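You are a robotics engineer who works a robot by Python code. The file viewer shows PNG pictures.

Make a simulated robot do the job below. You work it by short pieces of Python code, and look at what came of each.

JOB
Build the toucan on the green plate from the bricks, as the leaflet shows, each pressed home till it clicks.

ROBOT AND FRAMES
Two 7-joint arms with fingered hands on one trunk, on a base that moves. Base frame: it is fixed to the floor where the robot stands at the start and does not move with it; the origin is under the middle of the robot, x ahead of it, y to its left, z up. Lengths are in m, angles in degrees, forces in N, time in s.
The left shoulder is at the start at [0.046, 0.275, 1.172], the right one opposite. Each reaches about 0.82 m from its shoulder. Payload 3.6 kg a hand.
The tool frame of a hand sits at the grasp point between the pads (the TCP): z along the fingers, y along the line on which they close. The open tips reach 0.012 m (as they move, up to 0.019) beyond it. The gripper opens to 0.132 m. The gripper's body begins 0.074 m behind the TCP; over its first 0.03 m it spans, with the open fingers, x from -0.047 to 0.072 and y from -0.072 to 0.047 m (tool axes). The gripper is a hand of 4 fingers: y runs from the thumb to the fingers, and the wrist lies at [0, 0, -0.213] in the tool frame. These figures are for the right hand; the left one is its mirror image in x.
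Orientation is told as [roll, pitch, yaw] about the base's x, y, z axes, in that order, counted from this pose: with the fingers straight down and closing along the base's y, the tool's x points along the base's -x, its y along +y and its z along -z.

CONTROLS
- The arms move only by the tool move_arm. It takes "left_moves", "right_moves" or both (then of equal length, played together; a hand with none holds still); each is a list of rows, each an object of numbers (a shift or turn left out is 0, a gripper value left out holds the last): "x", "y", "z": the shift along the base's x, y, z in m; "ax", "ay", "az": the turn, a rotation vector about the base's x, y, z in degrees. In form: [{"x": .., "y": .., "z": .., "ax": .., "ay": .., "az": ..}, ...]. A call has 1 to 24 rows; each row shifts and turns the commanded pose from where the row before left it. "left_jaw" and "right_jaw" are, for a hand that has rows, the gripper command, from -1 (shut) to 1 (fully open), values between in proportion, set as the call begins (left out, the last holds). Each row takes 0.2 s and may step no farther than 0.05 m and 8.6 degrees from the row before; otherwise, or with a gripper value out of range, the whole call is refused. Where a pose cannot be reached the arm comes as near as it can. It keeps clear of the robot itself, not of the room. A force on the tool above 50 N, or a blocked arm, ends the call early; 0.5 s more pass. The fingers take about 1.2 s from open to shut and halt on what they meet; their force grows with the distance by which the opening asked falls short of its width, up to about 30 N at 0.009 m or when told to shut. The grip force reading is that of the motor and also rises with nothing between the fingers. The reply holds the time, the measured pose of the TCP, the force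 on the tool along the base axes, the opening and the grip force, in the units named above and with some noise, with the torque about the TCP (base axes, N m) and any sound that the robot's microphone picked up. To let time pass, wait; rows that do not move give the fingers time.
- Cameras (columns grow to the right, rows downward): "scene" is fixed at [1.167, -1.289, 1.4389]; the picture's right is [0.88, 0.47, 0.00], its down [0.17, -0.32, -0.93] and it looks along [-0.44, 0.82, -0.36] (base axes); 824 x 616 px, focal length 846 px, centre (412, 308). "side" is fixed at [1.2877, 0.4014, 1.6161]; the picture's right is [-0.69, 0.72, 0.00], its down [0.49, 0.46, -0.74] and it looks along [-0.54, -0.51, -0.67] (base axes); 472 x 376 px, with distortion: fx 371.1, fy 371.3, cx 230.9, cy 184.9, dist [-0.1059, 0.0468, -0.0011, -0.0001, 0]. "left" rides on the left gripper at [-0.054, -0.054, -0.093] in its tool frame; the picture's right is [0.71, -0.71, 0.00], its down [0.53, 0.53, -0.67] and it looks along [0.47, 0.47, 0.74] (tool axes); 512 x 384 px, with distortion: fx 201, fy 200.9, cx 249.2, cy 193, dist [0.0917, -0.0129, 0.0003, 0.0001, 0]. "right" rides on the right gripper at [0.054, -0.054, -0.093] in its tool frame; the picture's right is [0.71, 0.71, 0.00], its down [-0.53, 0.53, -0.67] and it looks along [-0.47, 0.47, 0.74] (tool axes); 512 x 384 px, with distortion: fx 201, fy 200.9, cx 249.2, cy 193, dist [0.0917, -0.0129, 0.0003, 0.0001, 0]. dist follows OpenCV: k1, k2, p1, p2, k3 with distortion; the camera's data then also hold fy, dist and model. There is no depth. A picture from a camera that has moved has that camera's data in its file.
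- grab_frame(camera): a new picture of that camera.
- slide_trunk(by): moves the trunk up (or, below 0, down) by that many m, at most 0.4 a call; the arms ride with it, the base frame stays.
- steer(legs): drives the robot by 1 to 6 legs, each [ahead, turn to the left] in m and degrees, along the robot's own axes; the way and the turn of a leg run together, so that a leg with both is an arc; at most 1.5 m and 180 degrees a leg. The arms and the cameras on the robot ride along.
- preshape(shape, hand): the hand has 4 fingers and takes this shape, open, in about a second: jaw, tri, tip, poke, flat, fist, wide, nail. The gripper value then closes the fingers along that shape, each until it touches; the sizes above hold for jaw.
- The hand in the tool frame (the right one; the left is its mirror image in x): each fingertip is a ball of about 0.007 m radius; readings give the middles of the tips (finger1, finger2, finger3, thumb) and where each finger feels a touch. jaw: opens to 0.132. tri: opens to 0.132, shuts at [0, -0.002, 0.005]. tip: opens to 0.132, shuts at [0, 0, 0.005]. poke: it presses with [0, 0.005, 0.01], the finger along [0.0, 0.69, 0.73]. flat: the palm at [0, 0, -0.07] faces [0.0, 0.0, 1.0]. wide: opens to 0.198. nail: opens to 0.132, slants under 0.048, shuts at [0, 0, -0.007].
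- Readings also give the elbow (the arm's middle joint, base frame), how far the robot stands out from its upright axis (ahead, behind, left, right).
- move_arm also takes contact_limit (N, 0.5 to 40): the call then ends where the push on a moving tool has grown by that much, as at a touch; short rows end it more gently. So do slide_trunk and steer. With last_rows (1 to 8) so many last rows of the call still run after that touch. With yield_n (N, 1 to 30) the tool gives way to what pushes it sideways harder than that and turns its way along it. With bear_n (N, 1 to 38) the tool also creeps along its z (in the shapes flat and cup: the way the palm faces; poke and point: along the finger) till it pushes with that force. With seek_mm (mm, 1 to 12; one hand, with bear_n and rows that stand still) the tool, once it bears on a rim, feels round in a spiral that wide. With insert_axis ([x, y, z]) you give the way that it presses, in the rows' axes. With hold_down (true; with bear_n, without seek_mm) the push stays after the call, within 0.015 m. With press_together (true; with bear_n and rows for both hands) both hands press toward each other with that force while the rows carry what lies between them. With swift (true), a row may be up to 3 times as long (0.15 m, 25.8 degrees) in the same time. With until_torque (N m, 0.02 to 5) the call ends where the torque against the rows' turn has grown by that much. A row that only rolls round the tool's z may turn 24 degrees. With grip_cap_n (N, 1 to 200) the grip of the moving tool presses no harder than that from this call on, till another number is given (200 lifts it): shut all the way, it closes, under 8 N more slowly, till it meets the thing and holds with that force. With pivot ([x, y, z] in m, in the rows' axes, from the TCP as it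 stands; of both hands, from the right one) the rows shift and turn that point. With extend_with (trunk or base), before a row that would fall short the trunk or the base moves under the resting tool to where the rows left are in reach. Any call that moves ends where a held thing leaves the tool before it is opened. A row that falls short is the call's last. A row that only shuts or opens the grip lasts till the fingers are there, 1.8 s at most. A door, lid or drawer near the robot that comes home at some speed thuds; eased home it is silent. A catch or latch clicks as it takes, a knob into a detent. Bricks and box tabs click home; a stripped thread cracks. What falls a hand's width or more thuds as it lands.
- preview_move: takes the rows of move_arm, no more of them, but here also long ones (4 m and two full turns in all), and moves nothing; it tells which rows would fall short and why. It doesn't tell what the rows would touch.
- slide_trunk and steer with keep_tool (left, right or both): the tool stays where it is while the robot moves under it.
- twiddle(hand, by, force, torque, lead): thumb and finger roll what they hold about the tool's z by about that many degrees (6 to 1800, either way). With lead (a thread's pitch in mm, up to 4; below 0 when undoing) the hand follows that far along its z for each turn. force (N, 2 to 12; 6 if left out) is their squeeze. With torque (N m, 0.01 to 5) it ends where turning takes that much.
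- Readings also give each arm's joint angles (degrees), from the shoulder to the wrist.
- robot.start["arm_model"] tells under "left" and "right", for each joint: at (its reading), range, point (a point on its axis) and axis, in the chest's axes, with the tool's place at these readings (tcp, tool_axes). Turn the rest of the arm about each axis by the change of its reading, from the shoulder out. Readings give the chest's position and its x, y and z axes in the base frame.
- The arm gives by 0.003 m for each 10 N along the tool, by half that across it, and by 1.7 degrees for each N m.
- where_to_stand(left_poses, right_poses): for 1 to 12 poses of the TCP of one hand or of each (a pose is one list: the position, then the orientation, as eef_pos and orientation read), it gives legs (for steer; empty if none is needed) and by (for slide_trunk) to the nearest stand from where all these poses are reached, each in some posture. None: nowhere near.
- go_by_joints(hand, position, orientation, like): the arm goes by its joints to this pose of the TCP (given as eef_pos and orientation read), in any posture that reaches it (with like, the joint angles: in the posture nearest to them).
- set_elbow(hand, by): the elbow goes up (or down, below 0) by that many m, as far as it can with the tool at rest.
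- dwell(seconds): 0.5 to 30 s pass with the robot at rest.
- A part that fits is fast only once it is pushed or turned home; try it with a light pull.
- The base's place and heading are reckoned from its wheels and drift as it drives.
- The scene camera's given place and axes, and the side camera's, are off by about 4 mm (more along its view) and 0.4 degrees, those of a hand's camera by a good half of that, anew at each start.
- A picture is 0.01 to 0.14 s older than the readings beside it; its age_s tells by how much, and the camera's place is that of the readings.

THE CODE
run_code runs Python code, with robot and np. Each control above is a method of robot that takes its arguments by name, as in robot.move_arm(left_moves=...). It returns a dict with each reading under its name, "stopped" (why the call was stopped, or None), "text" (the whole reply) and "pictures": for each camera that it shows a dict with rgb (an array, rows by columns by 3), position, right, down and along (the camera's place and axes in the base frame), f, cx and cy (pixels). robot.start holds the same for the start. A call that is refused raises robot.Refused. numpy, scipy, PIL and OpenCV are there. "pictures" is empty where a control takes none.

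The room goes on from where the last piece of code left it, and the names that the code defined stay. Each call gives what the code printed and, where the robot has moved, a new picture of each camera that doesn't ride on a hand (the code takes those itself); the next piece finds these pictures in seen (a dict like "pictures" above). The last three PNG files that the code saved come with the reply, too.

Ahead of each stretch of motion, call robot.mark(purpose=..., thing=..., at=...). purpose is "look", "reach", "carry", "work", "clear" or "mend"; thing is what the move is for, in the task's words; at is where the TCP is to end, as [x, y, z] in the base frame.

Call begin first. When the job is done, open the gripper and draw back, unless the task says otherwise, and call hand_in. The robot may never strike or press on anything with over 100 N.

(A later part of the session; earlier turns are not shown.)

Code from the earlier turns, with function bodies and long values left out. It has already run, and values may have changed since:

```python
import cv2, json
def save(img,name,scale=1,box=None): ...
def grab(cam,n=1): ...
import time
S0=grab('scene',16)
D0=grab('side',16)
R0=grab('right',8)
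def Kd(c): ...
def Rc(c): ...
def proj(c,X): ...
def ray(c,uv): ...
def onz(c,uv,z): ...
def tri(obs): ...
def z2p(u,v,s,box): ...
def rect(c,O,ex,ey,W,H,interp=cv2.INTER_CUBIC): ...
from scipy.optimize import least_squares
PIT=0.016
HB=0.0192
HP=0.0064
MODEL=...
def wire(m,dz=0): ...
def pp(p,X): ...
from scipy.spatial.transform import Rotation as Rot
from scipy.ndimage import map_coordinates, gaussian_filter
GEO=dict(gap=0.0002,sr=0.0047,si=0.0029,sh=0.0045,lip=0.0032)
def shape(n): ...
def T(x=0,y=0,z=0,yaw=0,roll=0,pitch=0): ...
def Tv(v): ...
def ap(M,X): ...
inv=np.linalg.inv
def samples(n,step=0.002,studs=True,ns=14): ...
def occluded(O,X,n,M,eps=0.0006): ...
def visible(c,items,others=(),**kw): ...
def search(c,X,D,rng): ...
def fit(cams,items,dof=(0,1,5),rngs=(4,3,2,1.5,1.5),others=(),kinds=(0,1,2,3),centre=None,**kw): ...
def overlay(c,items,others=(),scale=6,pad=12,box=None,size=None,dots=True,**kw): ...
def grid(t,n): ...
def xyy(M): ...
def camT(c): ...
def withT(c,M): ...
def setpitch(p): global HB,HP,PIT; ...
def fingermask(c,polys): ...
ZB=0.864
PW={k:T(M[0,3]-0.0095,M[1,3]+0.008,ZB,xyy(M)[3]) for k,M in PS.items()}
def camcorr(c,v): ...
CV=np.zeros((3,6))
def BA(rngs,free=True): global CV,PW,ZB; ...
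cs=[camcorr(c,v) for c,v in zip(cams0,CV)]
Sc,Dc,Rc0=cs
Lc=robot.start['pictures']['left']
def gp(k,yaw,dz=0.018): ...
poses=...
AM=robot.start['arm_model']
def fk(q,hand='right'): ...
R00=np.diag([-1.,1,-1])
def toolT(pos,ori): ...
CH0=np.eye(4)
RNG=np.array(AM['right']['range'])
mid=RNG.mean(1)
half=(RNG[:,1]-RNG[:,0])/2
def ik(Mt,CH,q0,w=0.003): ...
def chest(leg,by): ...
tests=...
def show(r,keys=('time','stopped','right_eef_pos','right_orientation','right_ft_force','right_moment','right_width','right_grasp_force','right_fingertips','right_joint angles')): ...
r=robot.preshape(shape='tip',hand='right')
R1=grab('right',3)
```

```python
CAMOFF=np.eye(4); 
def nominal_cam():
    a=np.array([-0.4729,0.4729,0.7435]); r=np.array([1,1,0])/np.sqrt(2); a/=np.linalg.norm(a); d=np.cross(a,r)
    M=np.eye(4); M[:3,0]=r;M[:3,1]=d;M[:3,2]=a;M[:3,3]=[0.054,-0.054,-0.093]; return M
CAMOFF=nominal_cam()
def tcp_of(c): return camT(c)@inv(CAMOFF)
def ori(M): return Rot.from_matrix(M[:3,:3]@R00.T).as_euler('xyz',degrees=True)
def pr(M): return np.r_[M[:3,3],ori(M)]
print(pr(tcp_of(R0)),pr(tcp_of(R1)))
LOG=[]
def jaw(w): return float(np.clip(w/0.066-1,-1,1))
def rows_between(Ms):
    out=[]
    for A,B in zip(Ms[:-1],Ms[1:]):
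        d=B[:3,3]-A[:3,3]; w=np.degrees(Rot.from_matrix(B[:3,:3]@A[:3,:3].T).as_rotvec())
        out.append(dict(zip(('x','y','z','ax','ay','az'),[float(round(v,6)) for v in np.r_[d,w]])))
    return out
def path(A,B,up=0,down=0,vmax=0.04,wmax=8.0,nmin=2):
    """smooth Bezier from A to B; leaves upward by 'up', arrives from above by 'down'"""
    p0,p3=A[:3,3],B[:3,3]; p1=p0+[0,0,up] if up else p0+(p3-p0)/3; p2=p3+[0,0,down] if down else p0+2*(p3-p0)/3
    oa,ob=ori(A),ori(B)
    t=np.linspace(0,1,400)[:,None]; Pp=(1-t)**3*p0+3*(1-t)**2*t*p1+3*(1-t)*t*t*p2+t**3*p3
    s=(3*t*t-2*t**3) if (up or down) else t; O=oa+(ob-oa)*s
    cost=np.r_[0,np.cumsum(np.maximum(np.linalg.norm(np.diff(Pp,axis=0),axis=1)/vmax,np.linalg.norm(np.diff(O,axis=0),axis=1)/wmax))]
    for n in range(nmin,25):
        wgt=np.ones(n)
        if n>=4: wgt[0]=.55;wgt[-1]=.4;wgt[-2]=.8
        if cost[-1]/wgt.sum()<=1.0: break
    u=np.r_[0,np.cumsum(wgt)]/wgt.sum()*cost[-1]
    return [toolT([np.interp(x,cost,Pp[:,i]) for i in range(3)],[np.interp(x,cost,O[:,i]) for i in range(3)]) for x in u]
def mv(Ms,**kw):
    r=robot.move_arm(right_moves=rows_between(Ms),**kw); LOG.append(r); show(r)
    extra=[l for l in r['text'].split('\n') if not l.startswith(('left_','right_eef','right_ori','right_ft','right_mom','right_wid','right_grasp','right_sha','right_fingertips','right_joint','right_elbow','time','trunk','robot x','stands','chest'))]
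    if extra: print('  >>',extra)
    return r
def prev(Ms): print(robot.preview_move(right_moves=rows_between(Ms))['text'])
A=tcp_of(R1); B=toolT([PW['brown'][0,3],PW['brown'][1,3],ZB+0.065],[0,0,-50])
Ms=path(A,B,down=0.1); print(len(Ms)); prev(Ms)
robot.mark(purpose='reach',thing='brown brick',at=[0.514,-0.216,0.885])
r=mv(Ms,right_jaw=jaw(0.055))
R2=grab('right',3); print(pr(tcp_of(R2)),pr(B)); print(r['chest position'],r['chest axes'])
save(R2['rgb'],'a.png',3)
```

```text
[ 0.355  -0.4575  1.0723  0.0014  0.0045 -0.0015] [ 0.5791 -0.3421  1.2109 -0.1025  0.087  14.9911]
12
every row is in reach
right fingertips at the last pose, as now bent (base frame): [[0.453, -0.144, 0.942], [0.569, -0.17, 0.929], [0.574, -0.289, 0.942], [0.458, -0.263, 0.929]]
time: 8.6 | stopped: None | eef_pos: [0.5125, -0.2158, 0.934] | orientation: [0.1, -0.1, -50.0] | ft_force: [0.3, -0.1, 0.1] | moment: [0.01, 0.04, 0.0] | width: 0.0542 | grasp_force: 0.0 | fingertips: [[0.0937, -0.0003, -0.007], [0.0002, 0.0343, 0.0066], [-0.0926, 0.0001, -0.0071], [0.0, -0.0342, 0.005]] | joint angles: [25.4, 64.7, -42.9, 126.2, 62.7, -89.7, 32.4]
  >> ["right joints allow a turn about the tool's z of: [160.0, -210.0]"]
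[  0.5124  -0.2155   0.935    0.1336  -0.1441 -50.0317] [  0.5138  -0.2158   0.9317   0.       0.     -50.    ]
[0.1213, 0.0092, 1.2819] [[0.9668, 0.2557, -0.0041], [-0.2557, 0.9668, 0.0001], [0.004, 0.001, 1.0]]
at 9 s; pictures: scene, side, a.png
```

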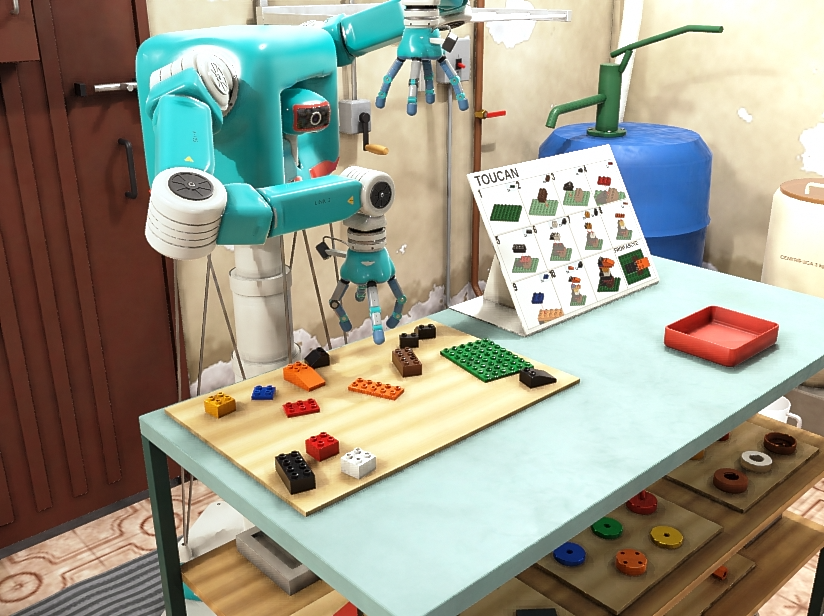

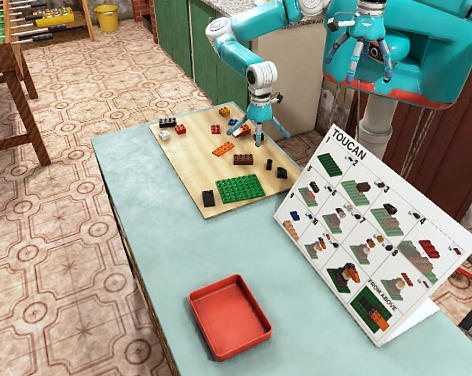

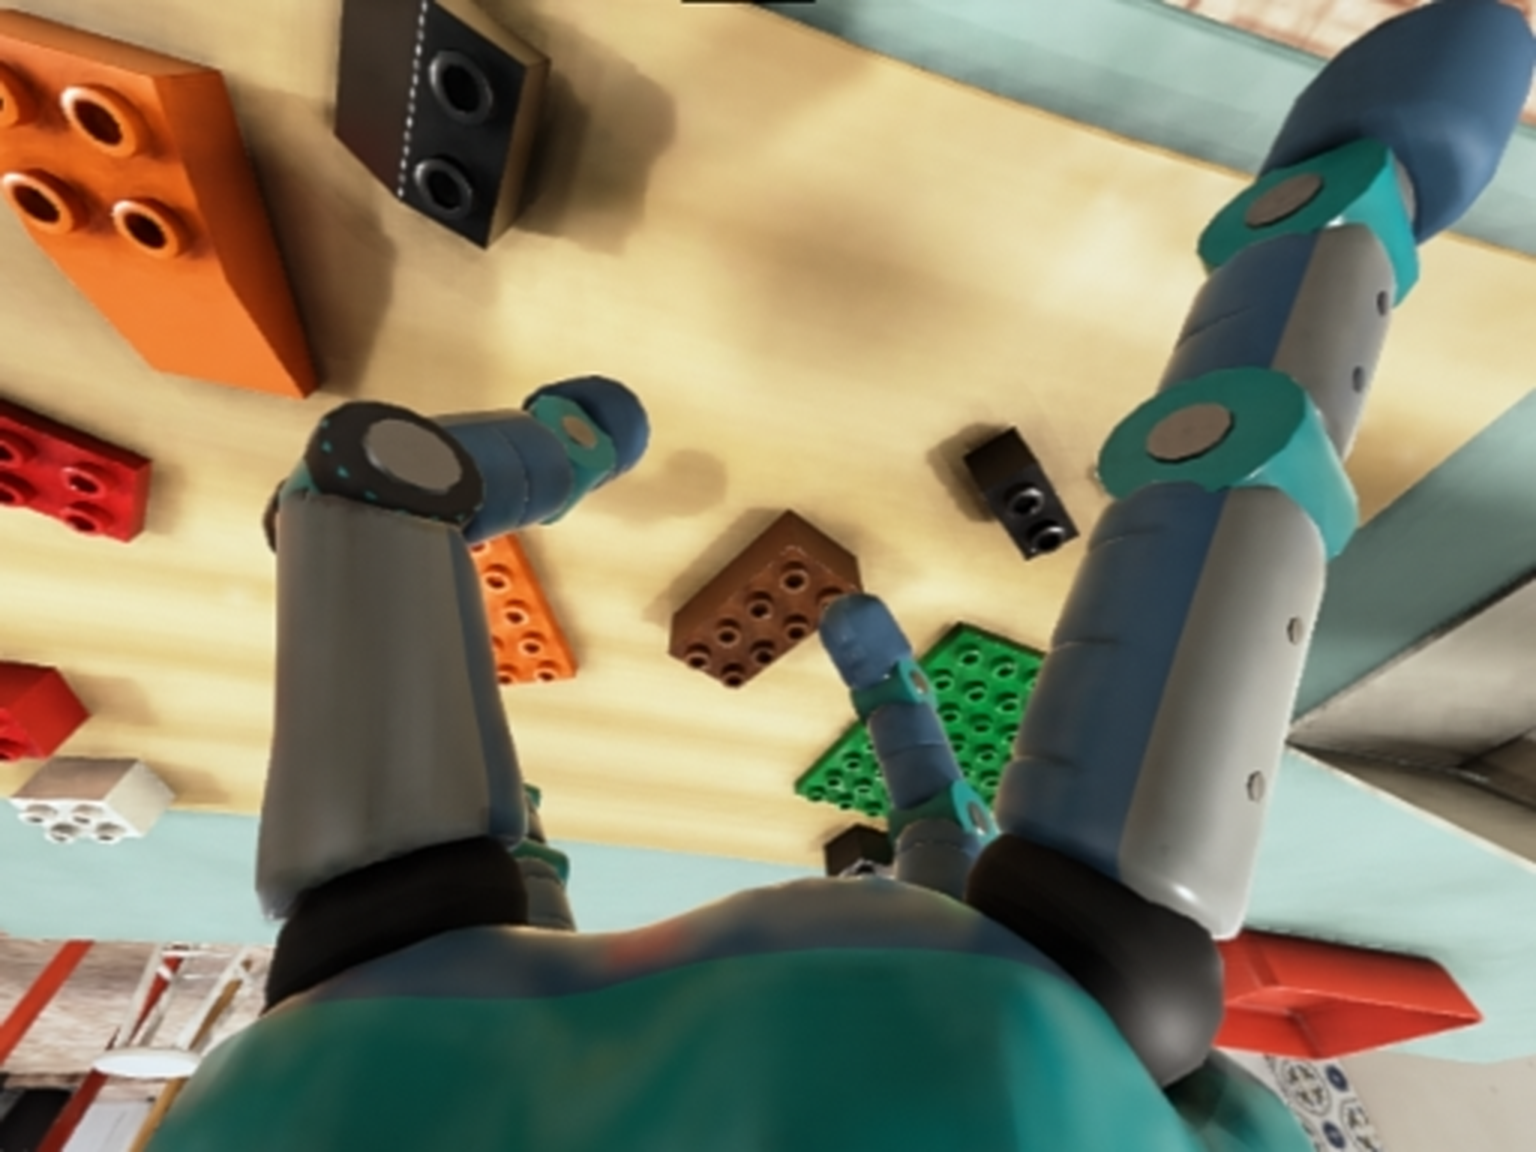

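```python
def prep(c):
    c['g']=[gaussian_filter(np.asarray(c['rgb'][...,i],float),0.4) for i in range(3)]; return c
XE=np.zeros(6)
def handmask(c,tips,grow=0.0):
    h,w=c['rgb'].shape[:2]; m=np.zeros((h,w),np.uint8)
    P3=lambda pts:np.array(pts,float)/3
    for p in ([(130,1152),(260,1005),(250,880),(258,490),(300,430),(350,392),(440,405),(490,470),(535,780),(580,860),(585,920),(680,905),(800,868),(960,870),(990,825),(1000,740),(1092,500),(1090,440),(1160,370),(1195,240),(1290,90),(1460,-10),(1536,-10),(1536,130),(1425,260),(1365,540),(1335,570),(1240,960),(1230,1040),(1350,1152)],[(670,0),(825,0),(825,12),(670,12)]):
        cv2.fillPoly(m,[P3(p).astype(np.int32)],1)
    cc=withT(c,CAMOFF@Tv(np.r_[XE[:3]*1e-3,np.radians(XE[3:])]))
    for tip,sg in((tips[3],-1),(tips[1],1)):
        t=np.array(tip); ch=[(t,.0085),(t+[0,sg*.003,-.014],.0095),(np.array([0,sg*.05,-.038]),.0105),(np.array([0,sg*.035,-.075]),.012 if sg>0 else .004)]
        for (a,ra),(b,rb) in zip(ch[:-1],ch[1:]):
            for u in np.linspace(0,1,8):
                q=a+(b-a)*u; rr=ra+(rb-ra)*u+grow; uv=proj(cc,q+SPH*rr); cv2.fillConvexPoly(m,cv2.convexHull(np.clip(uv,-2000,2000).astype(np.int32)),1)
    return m>0
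SPH=np.random.RandomState(0).randn(200,3); SPH/=np.linalg.norm(SPH,axis=1)[:,None]
R2['mask']=handmask(R2,r['right_fingertips']); R1['mask']=handmask(R1,[[0,0,0],[0,.0717,.0056],[0,0,0],[0,-.0733,.0055]])
for c in (S0,D0,R0,R1,R2): prep(c)
def hc(c): return camcorr(c,XE)
im=R2['rgb'].copy(); im[R2['mask']]*=[1.6,.6,.6]; save(np.clip(im,0,255),'a.png',2)
setpitch(0.0158)
for c in (R1,R2):
    D,e,n=fit([hc(c)],[(k,M) for k,M in PW.items() if k!='slope3'],dof=(0,1,2,3,4,5),rngs=(8,6,4,3,2,2),studs=False,centre=np.array([.55,-.25,ZB])); C=T(.55,-.25,ZB); Dl=inv(C)@D@C
    print(Dl[:3,3]*1e3,np.degrees(Rot.from_matrix(Dl[:3,:3]).as_rotvec()),e,n); c['D']=D
save(overlay(hc(R2),[(k,R2['D']@M) for k,M in PW.items()],box=[0,0,400,300],scale=4),'b.png')
save(overlay(hc(R1),[(k,R1['D']@M) for k,M in PW.items()],box=[180,0,380,200],scale=6),'c.png')
```

```text
[0.9178 1.5206 1.2187] [ 0.8381  0.1441 -0.1603] 0.4338671503052819 1109
[-0.8581  0.6735  3.4676] [-0.3835 -0.0654 -0.1673] 0.4548710600363403 629
at 9 s; pictures: a.png, b.png, c.png
```

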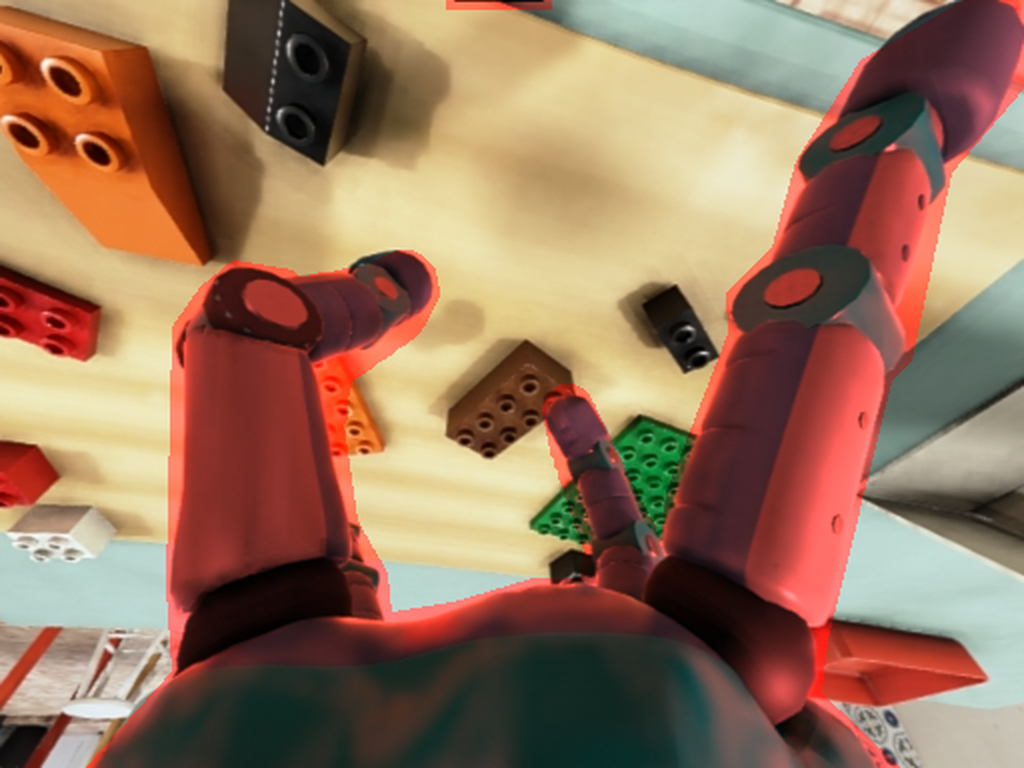

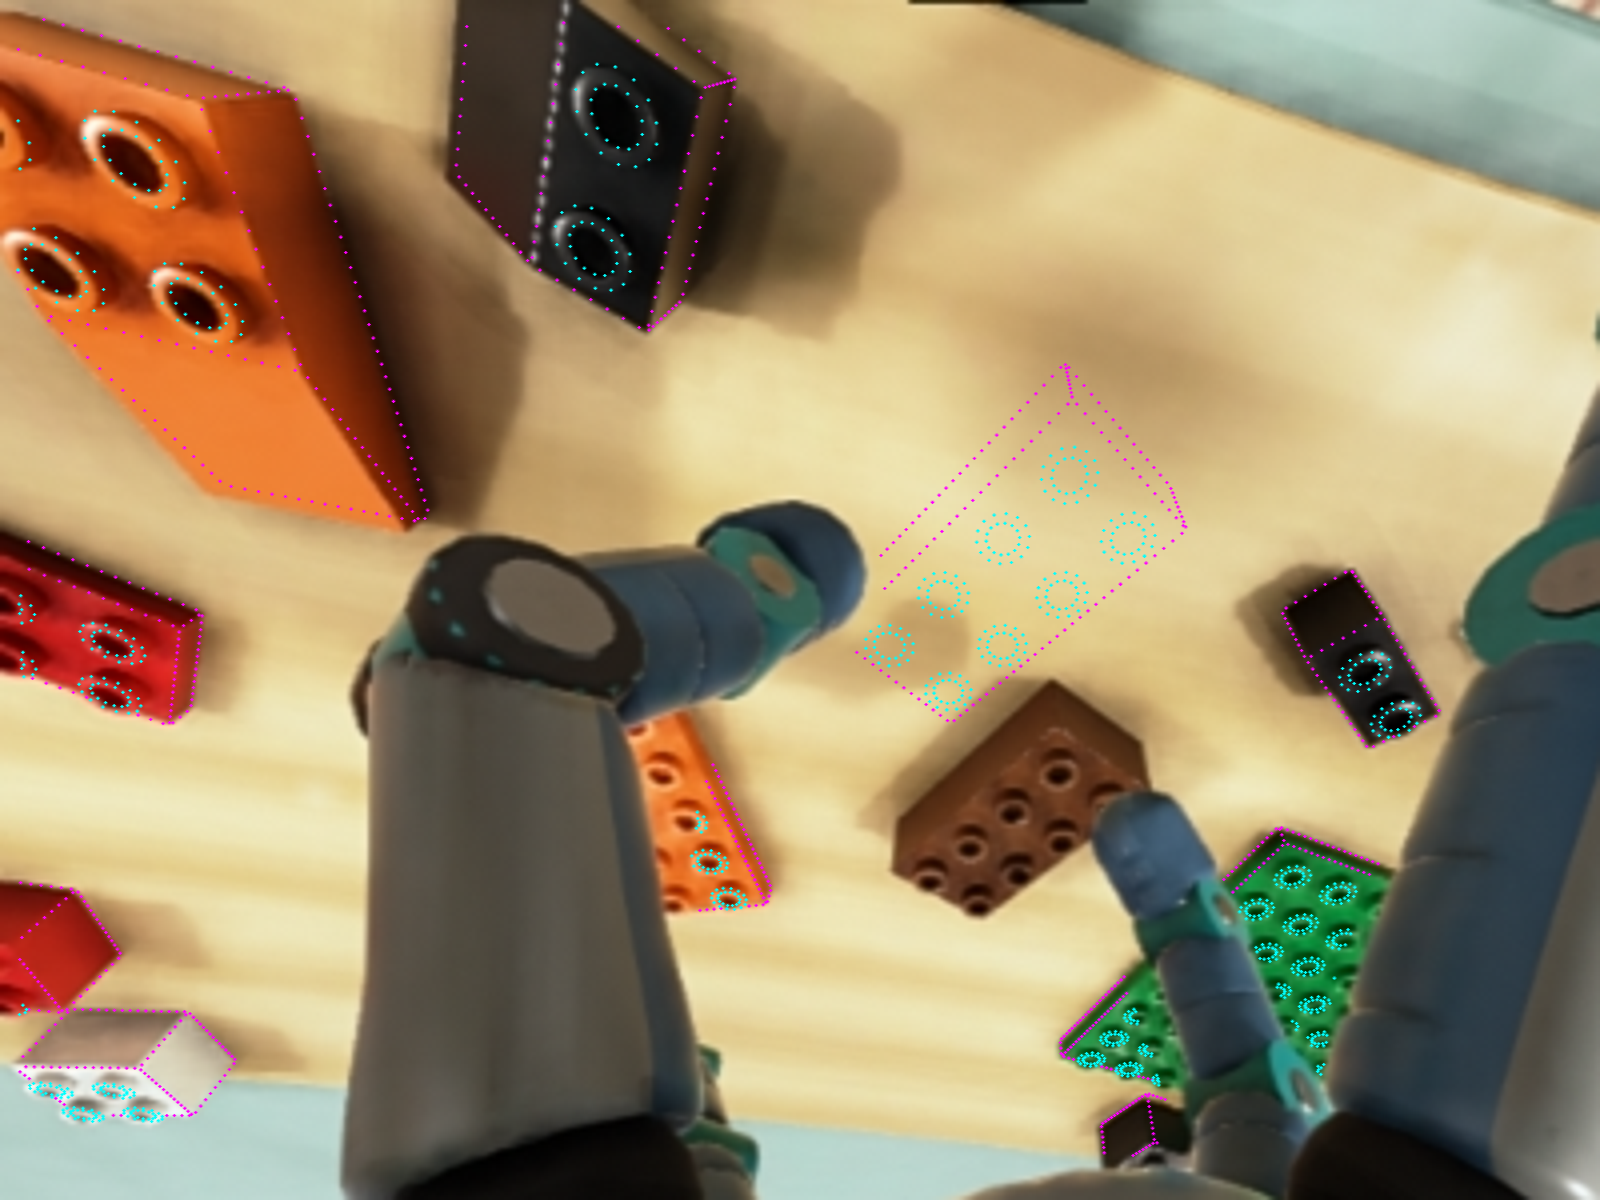

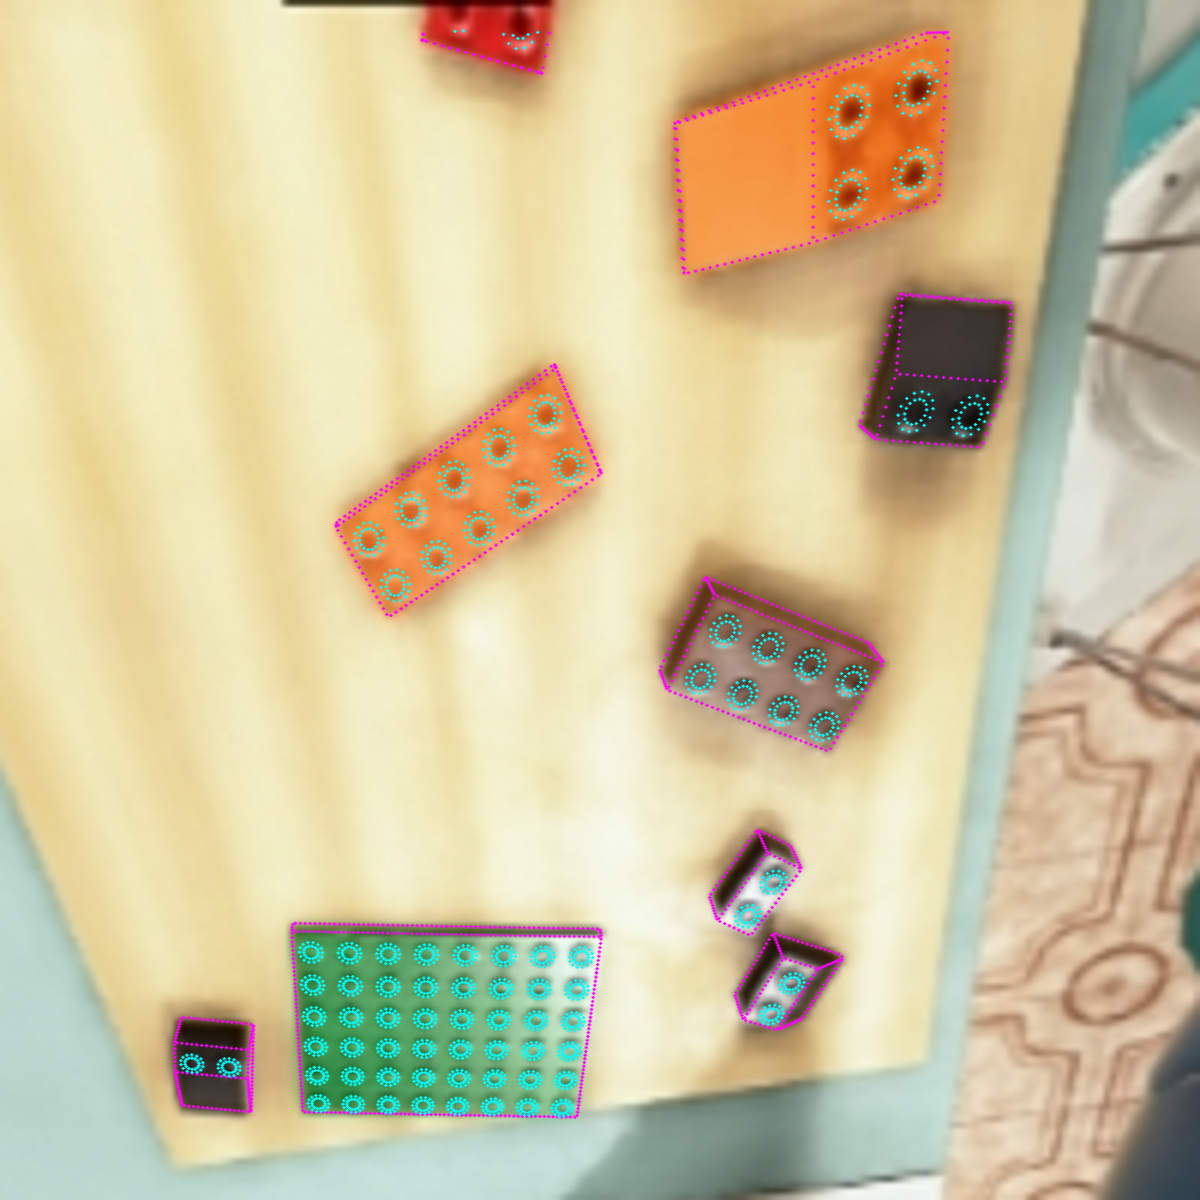

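```python
c=withT(hc(R2),inv(R2['D'])@camT(hc(R2)))
X=onz(c,[z2p(1060,772,4,(0,0)),z2p(932,880,4,(0,0)),z2p(977,905,4,(0,0))],ZB+HB+GEO['sh']); print(X)
ey=(X[0]-X[1])/3; ex=X[2]-X[1]; cen=X[1]+1.5*ey+.5*ex; print(cen,np.degrees(np.arctan2(ey[1],ey[0]))-90)
brown_old=PW['brown'].copy()
PW['brown']=T(cen[0],cen[1],ZB,np.degrees(np.arctan2(ey[1],ey[0]))-90)
D,e,n=fit([c],[('brown',PW['brown'])]); PW['brown']=D@PW['brown']; print(xyy(PW['brown']),e,n)
S2=prep(grab('scene',2)); D2=prep(grab('side',2))
save(overlay(camcorr(S2,CV[0]),list(PW.items()),box=[190,310,580,500],scale=4,studs=False),'a.png')
save(overlay(c,[('brown',PW['brown'])],size=700),'b.png')
```

```text
[[ 0.5597 -0.2065  0.889 ]
 [ 0.5941 -0.2406  0.889 ]
 [ 0.6052 -0.2301  0.889 ]]
[ 0.5824 -0.2183  0.889 ] 45.25023912013336
[ 0.5826 -0.2182  0.8667 44.4288] 0.5475556151216069 288
at 9 s; pictures: a.png, b.png
```

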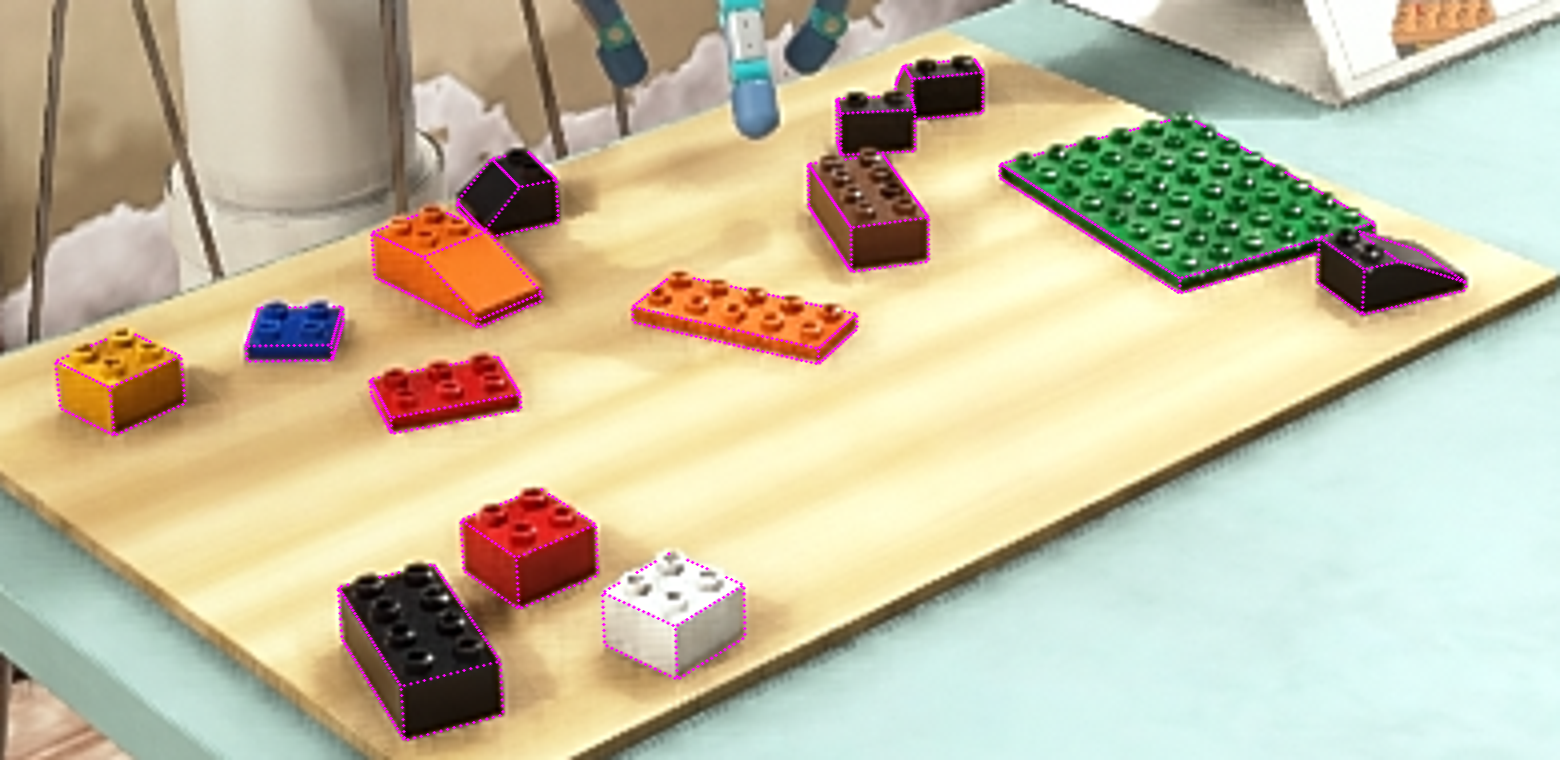

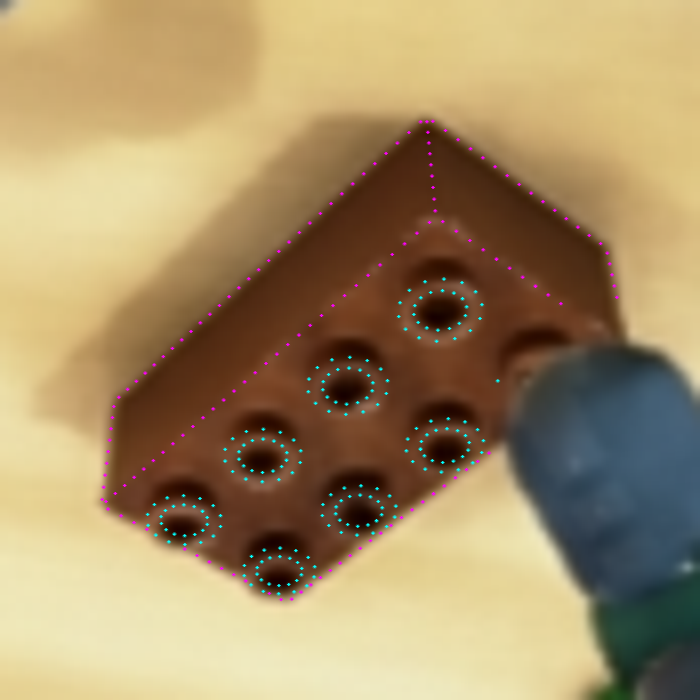

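```python
GK=['pit','hp','gap','sr','si','sh','lip']
def getG(): return np.array([PIT,HP]+[GEO[k] for k in GK[2:]])
def setG(g):
    global PIT,HP,HB
    PIT,HP=g[0],g[1];HB=3*HP; GEO.update({k:v for k,v in zip(GK[2:],g[2:])})
g=getG(); g[3]=.0044; g[4]=.0028; g[5]=.0035; setG(g)
def samp_jac(n,**kw):
    g=getG(); P,Tn,k=samples(n,**kw); J=[]
    for i in range(len(g)):
        for e in(1e-8,-1e-8):
            g2=g.copy(); g2[i]+=e; setG(g2); P2=samples(n,**kw)[0]; setG(g)
            if P2.shape==P.shape: break
        J.append((P2-P)/e)
    return P,Tn,k,np.stack(J,-1)
def vismask(c,X,items):
    v=X-c['position']; ok=(v@np.array(c['along']))/np.linalg.norm(v,axis=1)>0.55
    for n2,M2 in items:
        if ok.any(): ok&=~occluded(c['position'],X,n2,M2)
    uv=proj(c,X); h,w=c['rgb'].shape[:2]; ok&=(uv[:,0]>4)&(uv[:,0]<w-5)&(uv[:,1]>4)&(uv[:,1]<h-5)
    if c.get('mask') is not None:
        ii=np.clip(np.round(uv).astype(int),0,[w-1,h-1]); ok&=~c['mask'][ii[:,1],ii[:,0]]
    return ok
# views: (cam, kind, [object keys]); object keys 'name#tag'
OB=dict(PW); OB['brown#old']=brown_old
old=[k for k in OB if k!='brown']; new=[k for k in OB if k!='brown#old']
VIEWS=[(S0,'S',old),(D0,'D',old),(R0,'H0',old),(R1,'H',old),(R2,'H',new),(S2,'S',new)]
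CP={'S':CV[0].copy(),'D':CV[1].copy(),'H':np.zeros(6),'drift':np.zeros(3)}
def camof(c,kind,CP,dv=None):
    if kind in 'SD': return camcorr(c,CP[kind])
    c=camcorr(c,CP['H'])
    if kind=='H0': d=CP['drift']; c=withT(c,T(d[0]*1e-3,d[1]*1e-3,0,d[2])@camT(c))
    return c
def BA2(rngs,gsig=(.3,.15,.3,.3,.3,.5,.5)):
    global ZB,XE
    keys=list(OB)
    for rng in rngs:
        SJ={n:samp_jac(n,step=0.0025,ns=12) for n in set(k.split('#')[0] for k in keys)}; obs=[]
        for vi,(c0,kind,ks) in enumerate(VIEWS):
            c=camof(c0,kind,CP); items=[(k.split('#')[0],OB[k]) for k in ks]
            for k in ks:
                n=k.split('#')[0]; P,Tn,kd,J=SJ[n]; X=ap(OB[k],P); ok=vismask(c,X,items)
                mmpp=np.linalg.norm(X.mean(0)-c['position'])/c['f']*1e3
                if mmpp>1.0: ok&=np.isin(kd,(0,3))
                if n=='slope3': ok&=(P[:,2]<0.004)|(P[:,0]>0.009)
                if ok.sum()<4: continue
                q,nn,w=search(c,X[ok],Tn[ok]@OB[k][:3,:3].T,rng*(1 if mmpp>1 else 1.3)); obs.append((vi,keys.index(k),P[ok],J[ok],q,nn,w*(.5 if kind in 'SD' else 1)))
        g0=getG(); p0=np.r_[CP['S'],CP['D'],CP['H'],CP['drift'],ZB*1e3,np.zeros(7),np.concatenate([[OB[k][0,3]*1e3,OB[k][1,3]*1e3,xyy(OB[k])[3]] for k in keys])]
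        sig=np.r_[[5,5,7,.5,.5,.5]*2,[2.2]*3,[.25]*3,3,3,.5]
        def un(p): return {'S':p[:6],'D':p[6:12],'H':p[12:18],'drift':p[18:21]}
        def res(p):
            cp=un(p); cs=[camof(c,kind,cp) for c,kind,_ in VIEWS]; dg=p[22:29]*1e-3
            Ms=[T(p[29+3*i]/1e3,p[30+3*i]/1e3,p[21]/1e3,p[31+3*i]) for i in range(len(keys))]
            r=np.concatenate([((proj(cs[vi],ap(Ms[bi],P+J@dg))-q)*nn).sum(1)*w for vi,bi,P,J,q,nn,w in obs]); f=max(.4,rng/4)
            r=np.sign(r)*np.sqrt(np.log1p((r/f)**2))
            return np.r_[r,p[:21]/sig*2,p[22:29]/np.array(gsig),(p[29:]-p0[29:])*.05]
        f=least_squares(res,p0,max_nfev=6); p=f.x; CP.update(un(p)); ZB=p[21]/1e3; setG(g0+p[22:29]*1e-3); XE=CP['H']
        for i,k in enumerate(keys): OB[k]=T(p[29+3*i]/1e3,p[30+3*i]/1e3,ZB,p[31+3*i])
        print(rng,round(f.cost,1),len(f.fun),round(ZB,4),(getG()*1e3).round(2),XE.round(2))
t=time.time()
BA2([6,4,3,2,1.5,1.5]); print(CP,time.time()-t)
for k in OB: print(k,xyy(OB[k]))
save(overlay(hc(R2),[(k,OB[k]) for k in new],box=[0,0,400,300],scale=4),'b.png')
```

```text
6 1066.0 7533 0.87 [16.01  6.09  0.43  3.97  3.14  3.29  4.82] [0.24 0.42 1.56 0.08 0.19 0.01]
4 978.7 7593 0.8702 [15.96  6.13  0.54  3.58  2.92  3.83  5.93] [0.1  0.97 1.81 0.18 0.19 0.01]
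3 918.3 7546 0.8701 [15.94  6.14  0.57  2.94  2.91  4.4   6.32] [-0.01  0.97  1.83  0.21  0.19  0.01]
2 961.2 7578 0.87 [15.92  6.15  0.61  2.91  2.91  4.52  6.59] [-0.22  0.97  1.8   0.25  0.2   0.02]
1.5 874.0 7570 0.8698 [15.92  6.16  0.62  2.91  2.91  4.53  6.69] [-0.5   0.8   1.6   0.27  0.22  0.04]
1.5 844.5 7565 0.8699 [15.92  6.16  0.61  2.91  2.91  4.54  6.72] [-0.54  0.81  1.52  0.27  0.23  0.04]
{'S': array([-3.7262, -3.5633,  2.7805,  0.1453, -0.1435,  0.3284]), 'D': array([ 0.9873, -0.9607,  1.4415,  0.0066,  0.0123, -0.0863]), 'H': array([-0.5393,  0.8143,  1.5173,  0.2706,  0.2254,  0.042 ]), 'drift': array([0.1082, 0.3403, 0.0211])} 86.92163157463074
yellow [  0.4133  -0.4663   0.8699 -12.9067]
blue [ 0.4375 -0.3973  0.8699 28.5355]
redp [ 0.5144 -0.4107  0.8699 48.9179]
beak [  0.466   -0.3334   0.8699 -16.9695]
orangep [ 0.5788 -0.3093  0.8699  1.9962]
brown [ 0.5817 -0.2173  0.8699 44.6241]
black12 [  0.544   -0.1397   0.8699 -56.0356]
slopeA [  0.5468  -0.0866   0.8699 -48.9521]
slopeB [ 0.4459 -0.2688  0.8699 55.5059]
slope3 [   0.7827   -0.1684    0.8699 -126.0655]
red22 [  0.6067  -0.4957   0.8699 -20.8183]
white [  0.6697  -0.5093   0.8699 -11.418 ]
black24 [  0.6106  -0.5624   0.8699 -36.4821]
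plate [  0.683   -0.1371   0.8699 -30.7435]
brown#old [ 0.5134 -0.2151  0.8699 39.9085]
at 9 s; pictures: b.png
```

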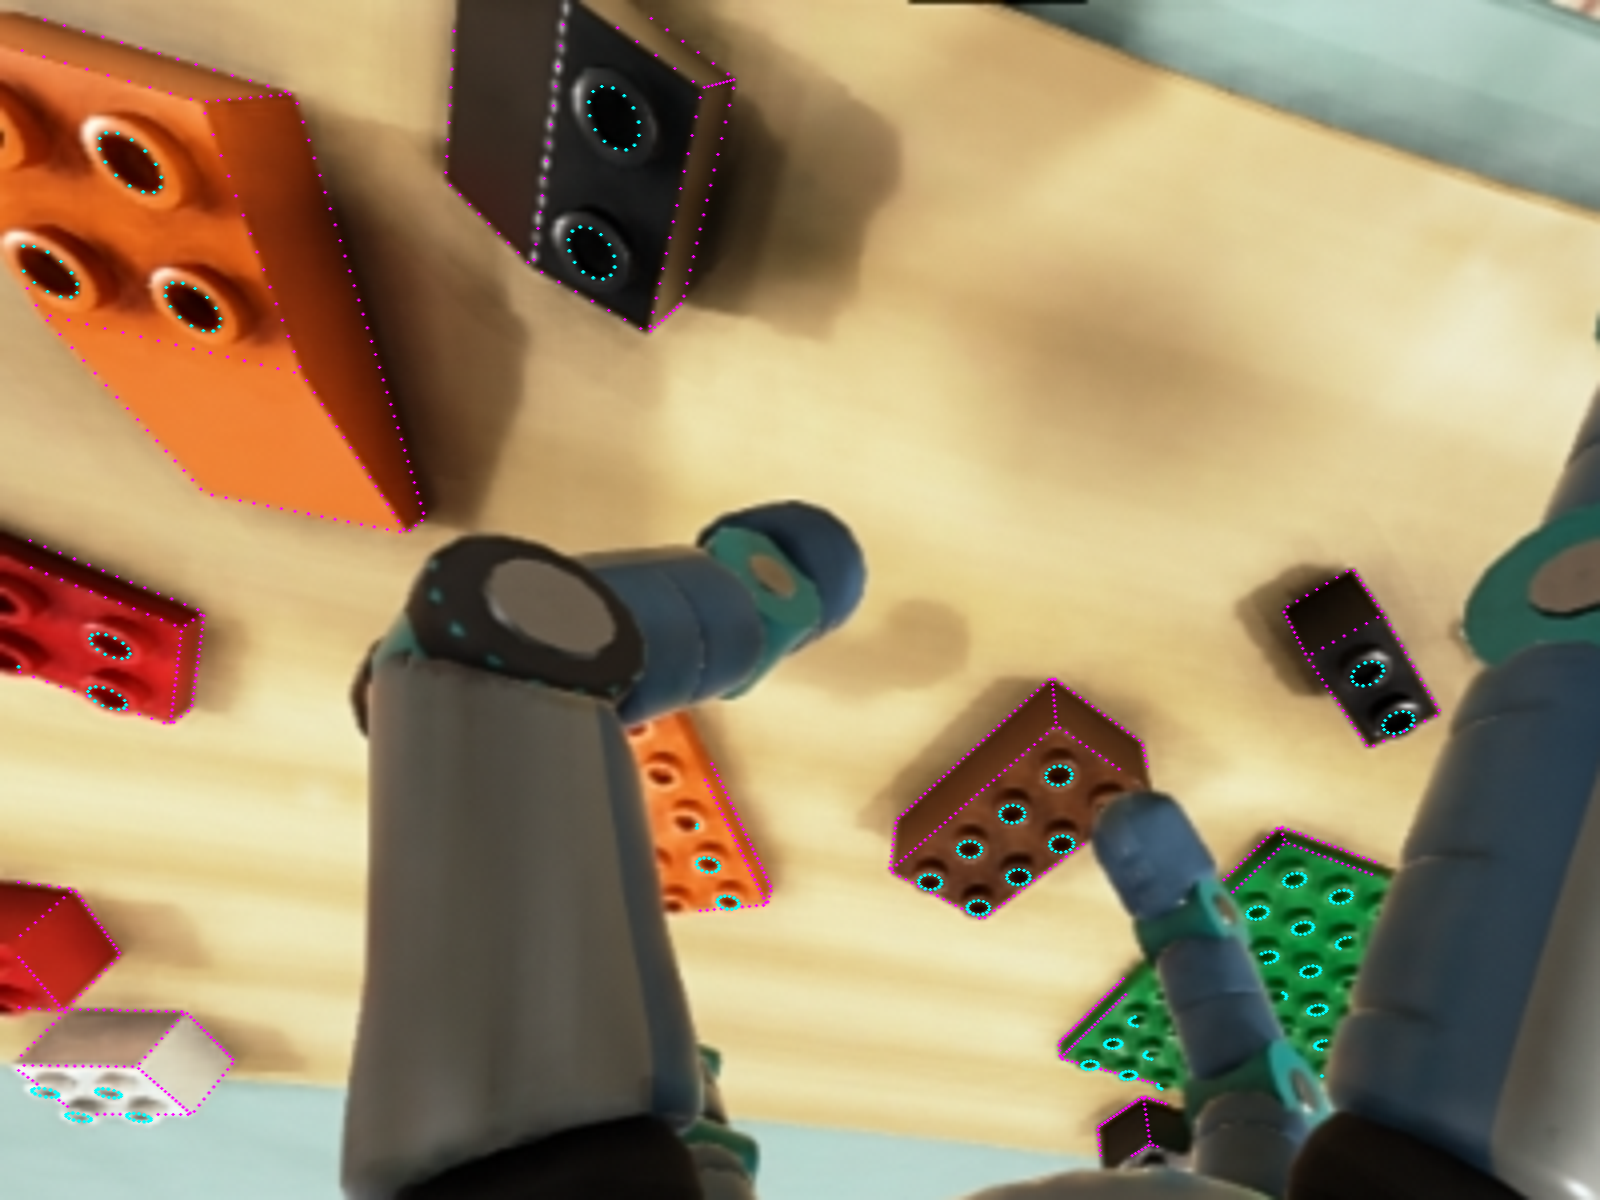

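```python
GEO['ins']=0.00025
def shape(n):
    c,r,nc,nr,z,h,s=MODEL[n] if n in MODEL else (0,0,2,2,0,3,None)
    e=GEO['gap']; a=nc*PIT/2-e-0.0001; b=nr*PIT/2-e-0.0001; H=h*HP-e; lip=GEO['lip']; cols=range(nc)
    if s is None: prof=[(-a,e),(a,e),(a,H),(-a,H)]
    elif s[1]<0: prof=[(-a,e),(a,e),(a,H),(nc*PIT/2-s[0]*PIT,H),(-a,lip)]; cols=range(nc-s[0],nc)
    else: prof=[(-a,e),(a,e),(a,lip),(-nc*PIT/2+s[0]*PIT,H),(-a,H)]; cols=range(s[0])
    studs=np.array([((i+.5-nc/2)*PIT,(j+.5-nr/2)*PIT,H) for i in cols for j in range(nr)])
    planes=[(0,1,0,b),(0,-1,0,b)]
    for i,p in enumerate(prof):
        q=prof[(i+1)%len(prof)]; nn=np.array([q[1]-p[1],-(q[0]-p[0])]); nn=nn/np.linalg.norm(nn); planes.append((nn[0],0,nn[1],nn@p))
    return dict(prof=prof,b=b,a=a,H=H,studs=studs,planes=np.array(planes))
def samples(n,step=0.002,studs=True,ns=14):
    s=shape(n); P=[];Tn=[];kind=[]; prof=s['prof']; b=s['b']
    def seg(p,q,k):
        p=np.array(p,float);q=np.array(q,float);L=np.linalg.norm(q-p); m=max(1,int(L/step))
        for t in (np.arange(m)+.5)/m: P.append(p+(q-p)*t);Tn.append((q-p)/L);kind.append(k)
    for i,p in enumerate(prof):
        q=prof[(i+1)%len(prof)]; curved=(n=='slope3' and i==3)
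        for y in(-b,b):
            if not curved: seg((p[0],y,p[1]),(q[0],y,q[1]),3 if i==0 else 0)
        if not curved: seg((p[0],-b,p[1]),(p[0],b,p[1]),3 if i<2 else 0)
    if studs:
        for c in s['studs']:
            for a in np.arange(ns)*2*np.pi/ns:
                P.append(c+[GEO['si']*np.cos(a),GEO['si']*np.sin(a),GEO['sh']]);Tn.append([-np.sin(a),np.cos(a),0]);kind.append(2)
    return np.array(P),np.array(Tn),np.array(kind)
setG(np.array([16,6.4,.3,4.6,2.9,4.3,6.4])*1e-3); ZB=0.8696
for k in OB: OB[k][2,3]=ZB
def look(r=None,n=2):
    c=prep(grab('right',n)); r=r or LOG[-1]; c['tips']=r['right_fingertips']; c['mask']=handmask(c,c['tips']); c['tcp']=tcp_of(c); return c
g=xyy(OB['brown']); B=toolT([g[0],g[1],ZB+0.0193],[0,0,g[3]-90])
Ms=path(tcp_of(R2),B,up=0.002,down=0.05,vmax=0.025); print([pr(M)[:3].round(3).tolist() for M in Ms])
robot.mark(purpose='reach',thing='brown brick',at=B[:3,3].tolist())
r=mv(Ms)
R3=look(); print(pr(R3['tcp']),pr(B))
D,e,n=fit([hc(R3)],[('brown',OB['brown'])]); print(xyy(D@OB['brown']),xyy(OB['brown']),e,n)
save(overlay(hc(R3),[(k,OB[k]) for k in new],box=[0,0,400,300],scale=4),'b.png')
```

```text
[[0.512, -0.216, 0.935], [0.523, -0.216, 0.936], [0.543, -0.216, 0.933], [0.561, -0.217, 0.925], [0.576, -0.217, 0.912], [0.581, -0.217, 0.897], [0.582, -0.217, 0.889]]
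time: 10.3 | stopped: None | eef_pos: [0.5839, -0.219, 0.8877] | orientation: [-0.3, 0.3, -45.4] | ft_force: [-0.2, 0.7, -0.7] | moment: [0.03, 0.01, 0.01] | width: 0.0542 | grasp_force: 0.1 | fingertips: [[0.0899, 0.0003, -0.0044], [0.0002, 0.0343, 0.0066], [-0.0898, 0.0004, -0.0046], [0.0, -0.0342, 0.005]] | joint angles: [30.1, 58.2, -46.4, 105.8, 61.7, -84.4, 15.7]
  >> ["right joints allow a turn about the tool's z of: [190.0, -190.0]"]
[  0.5839  -0.2188   0.888   -0.3283   0.3165 -45.5133] [  0.5817  -0.2173   0.8889   0.       0.     -45.3759]
[ 0.5825 -0.2185  0.8696 44.5813] [ 0.5817 -0.2173  0.8696 44.6241] 0.21033665715773725 240
code5:65: RuntimeWarning: invalid value encountered in cast
  ii=np.clip(np.round(uv).astype(int),0,[w-1,h-1]); ok&=~c['mask'][ii[:,1],ii[:,0]]
at 10 s; pictures: scene, side, b.png
```

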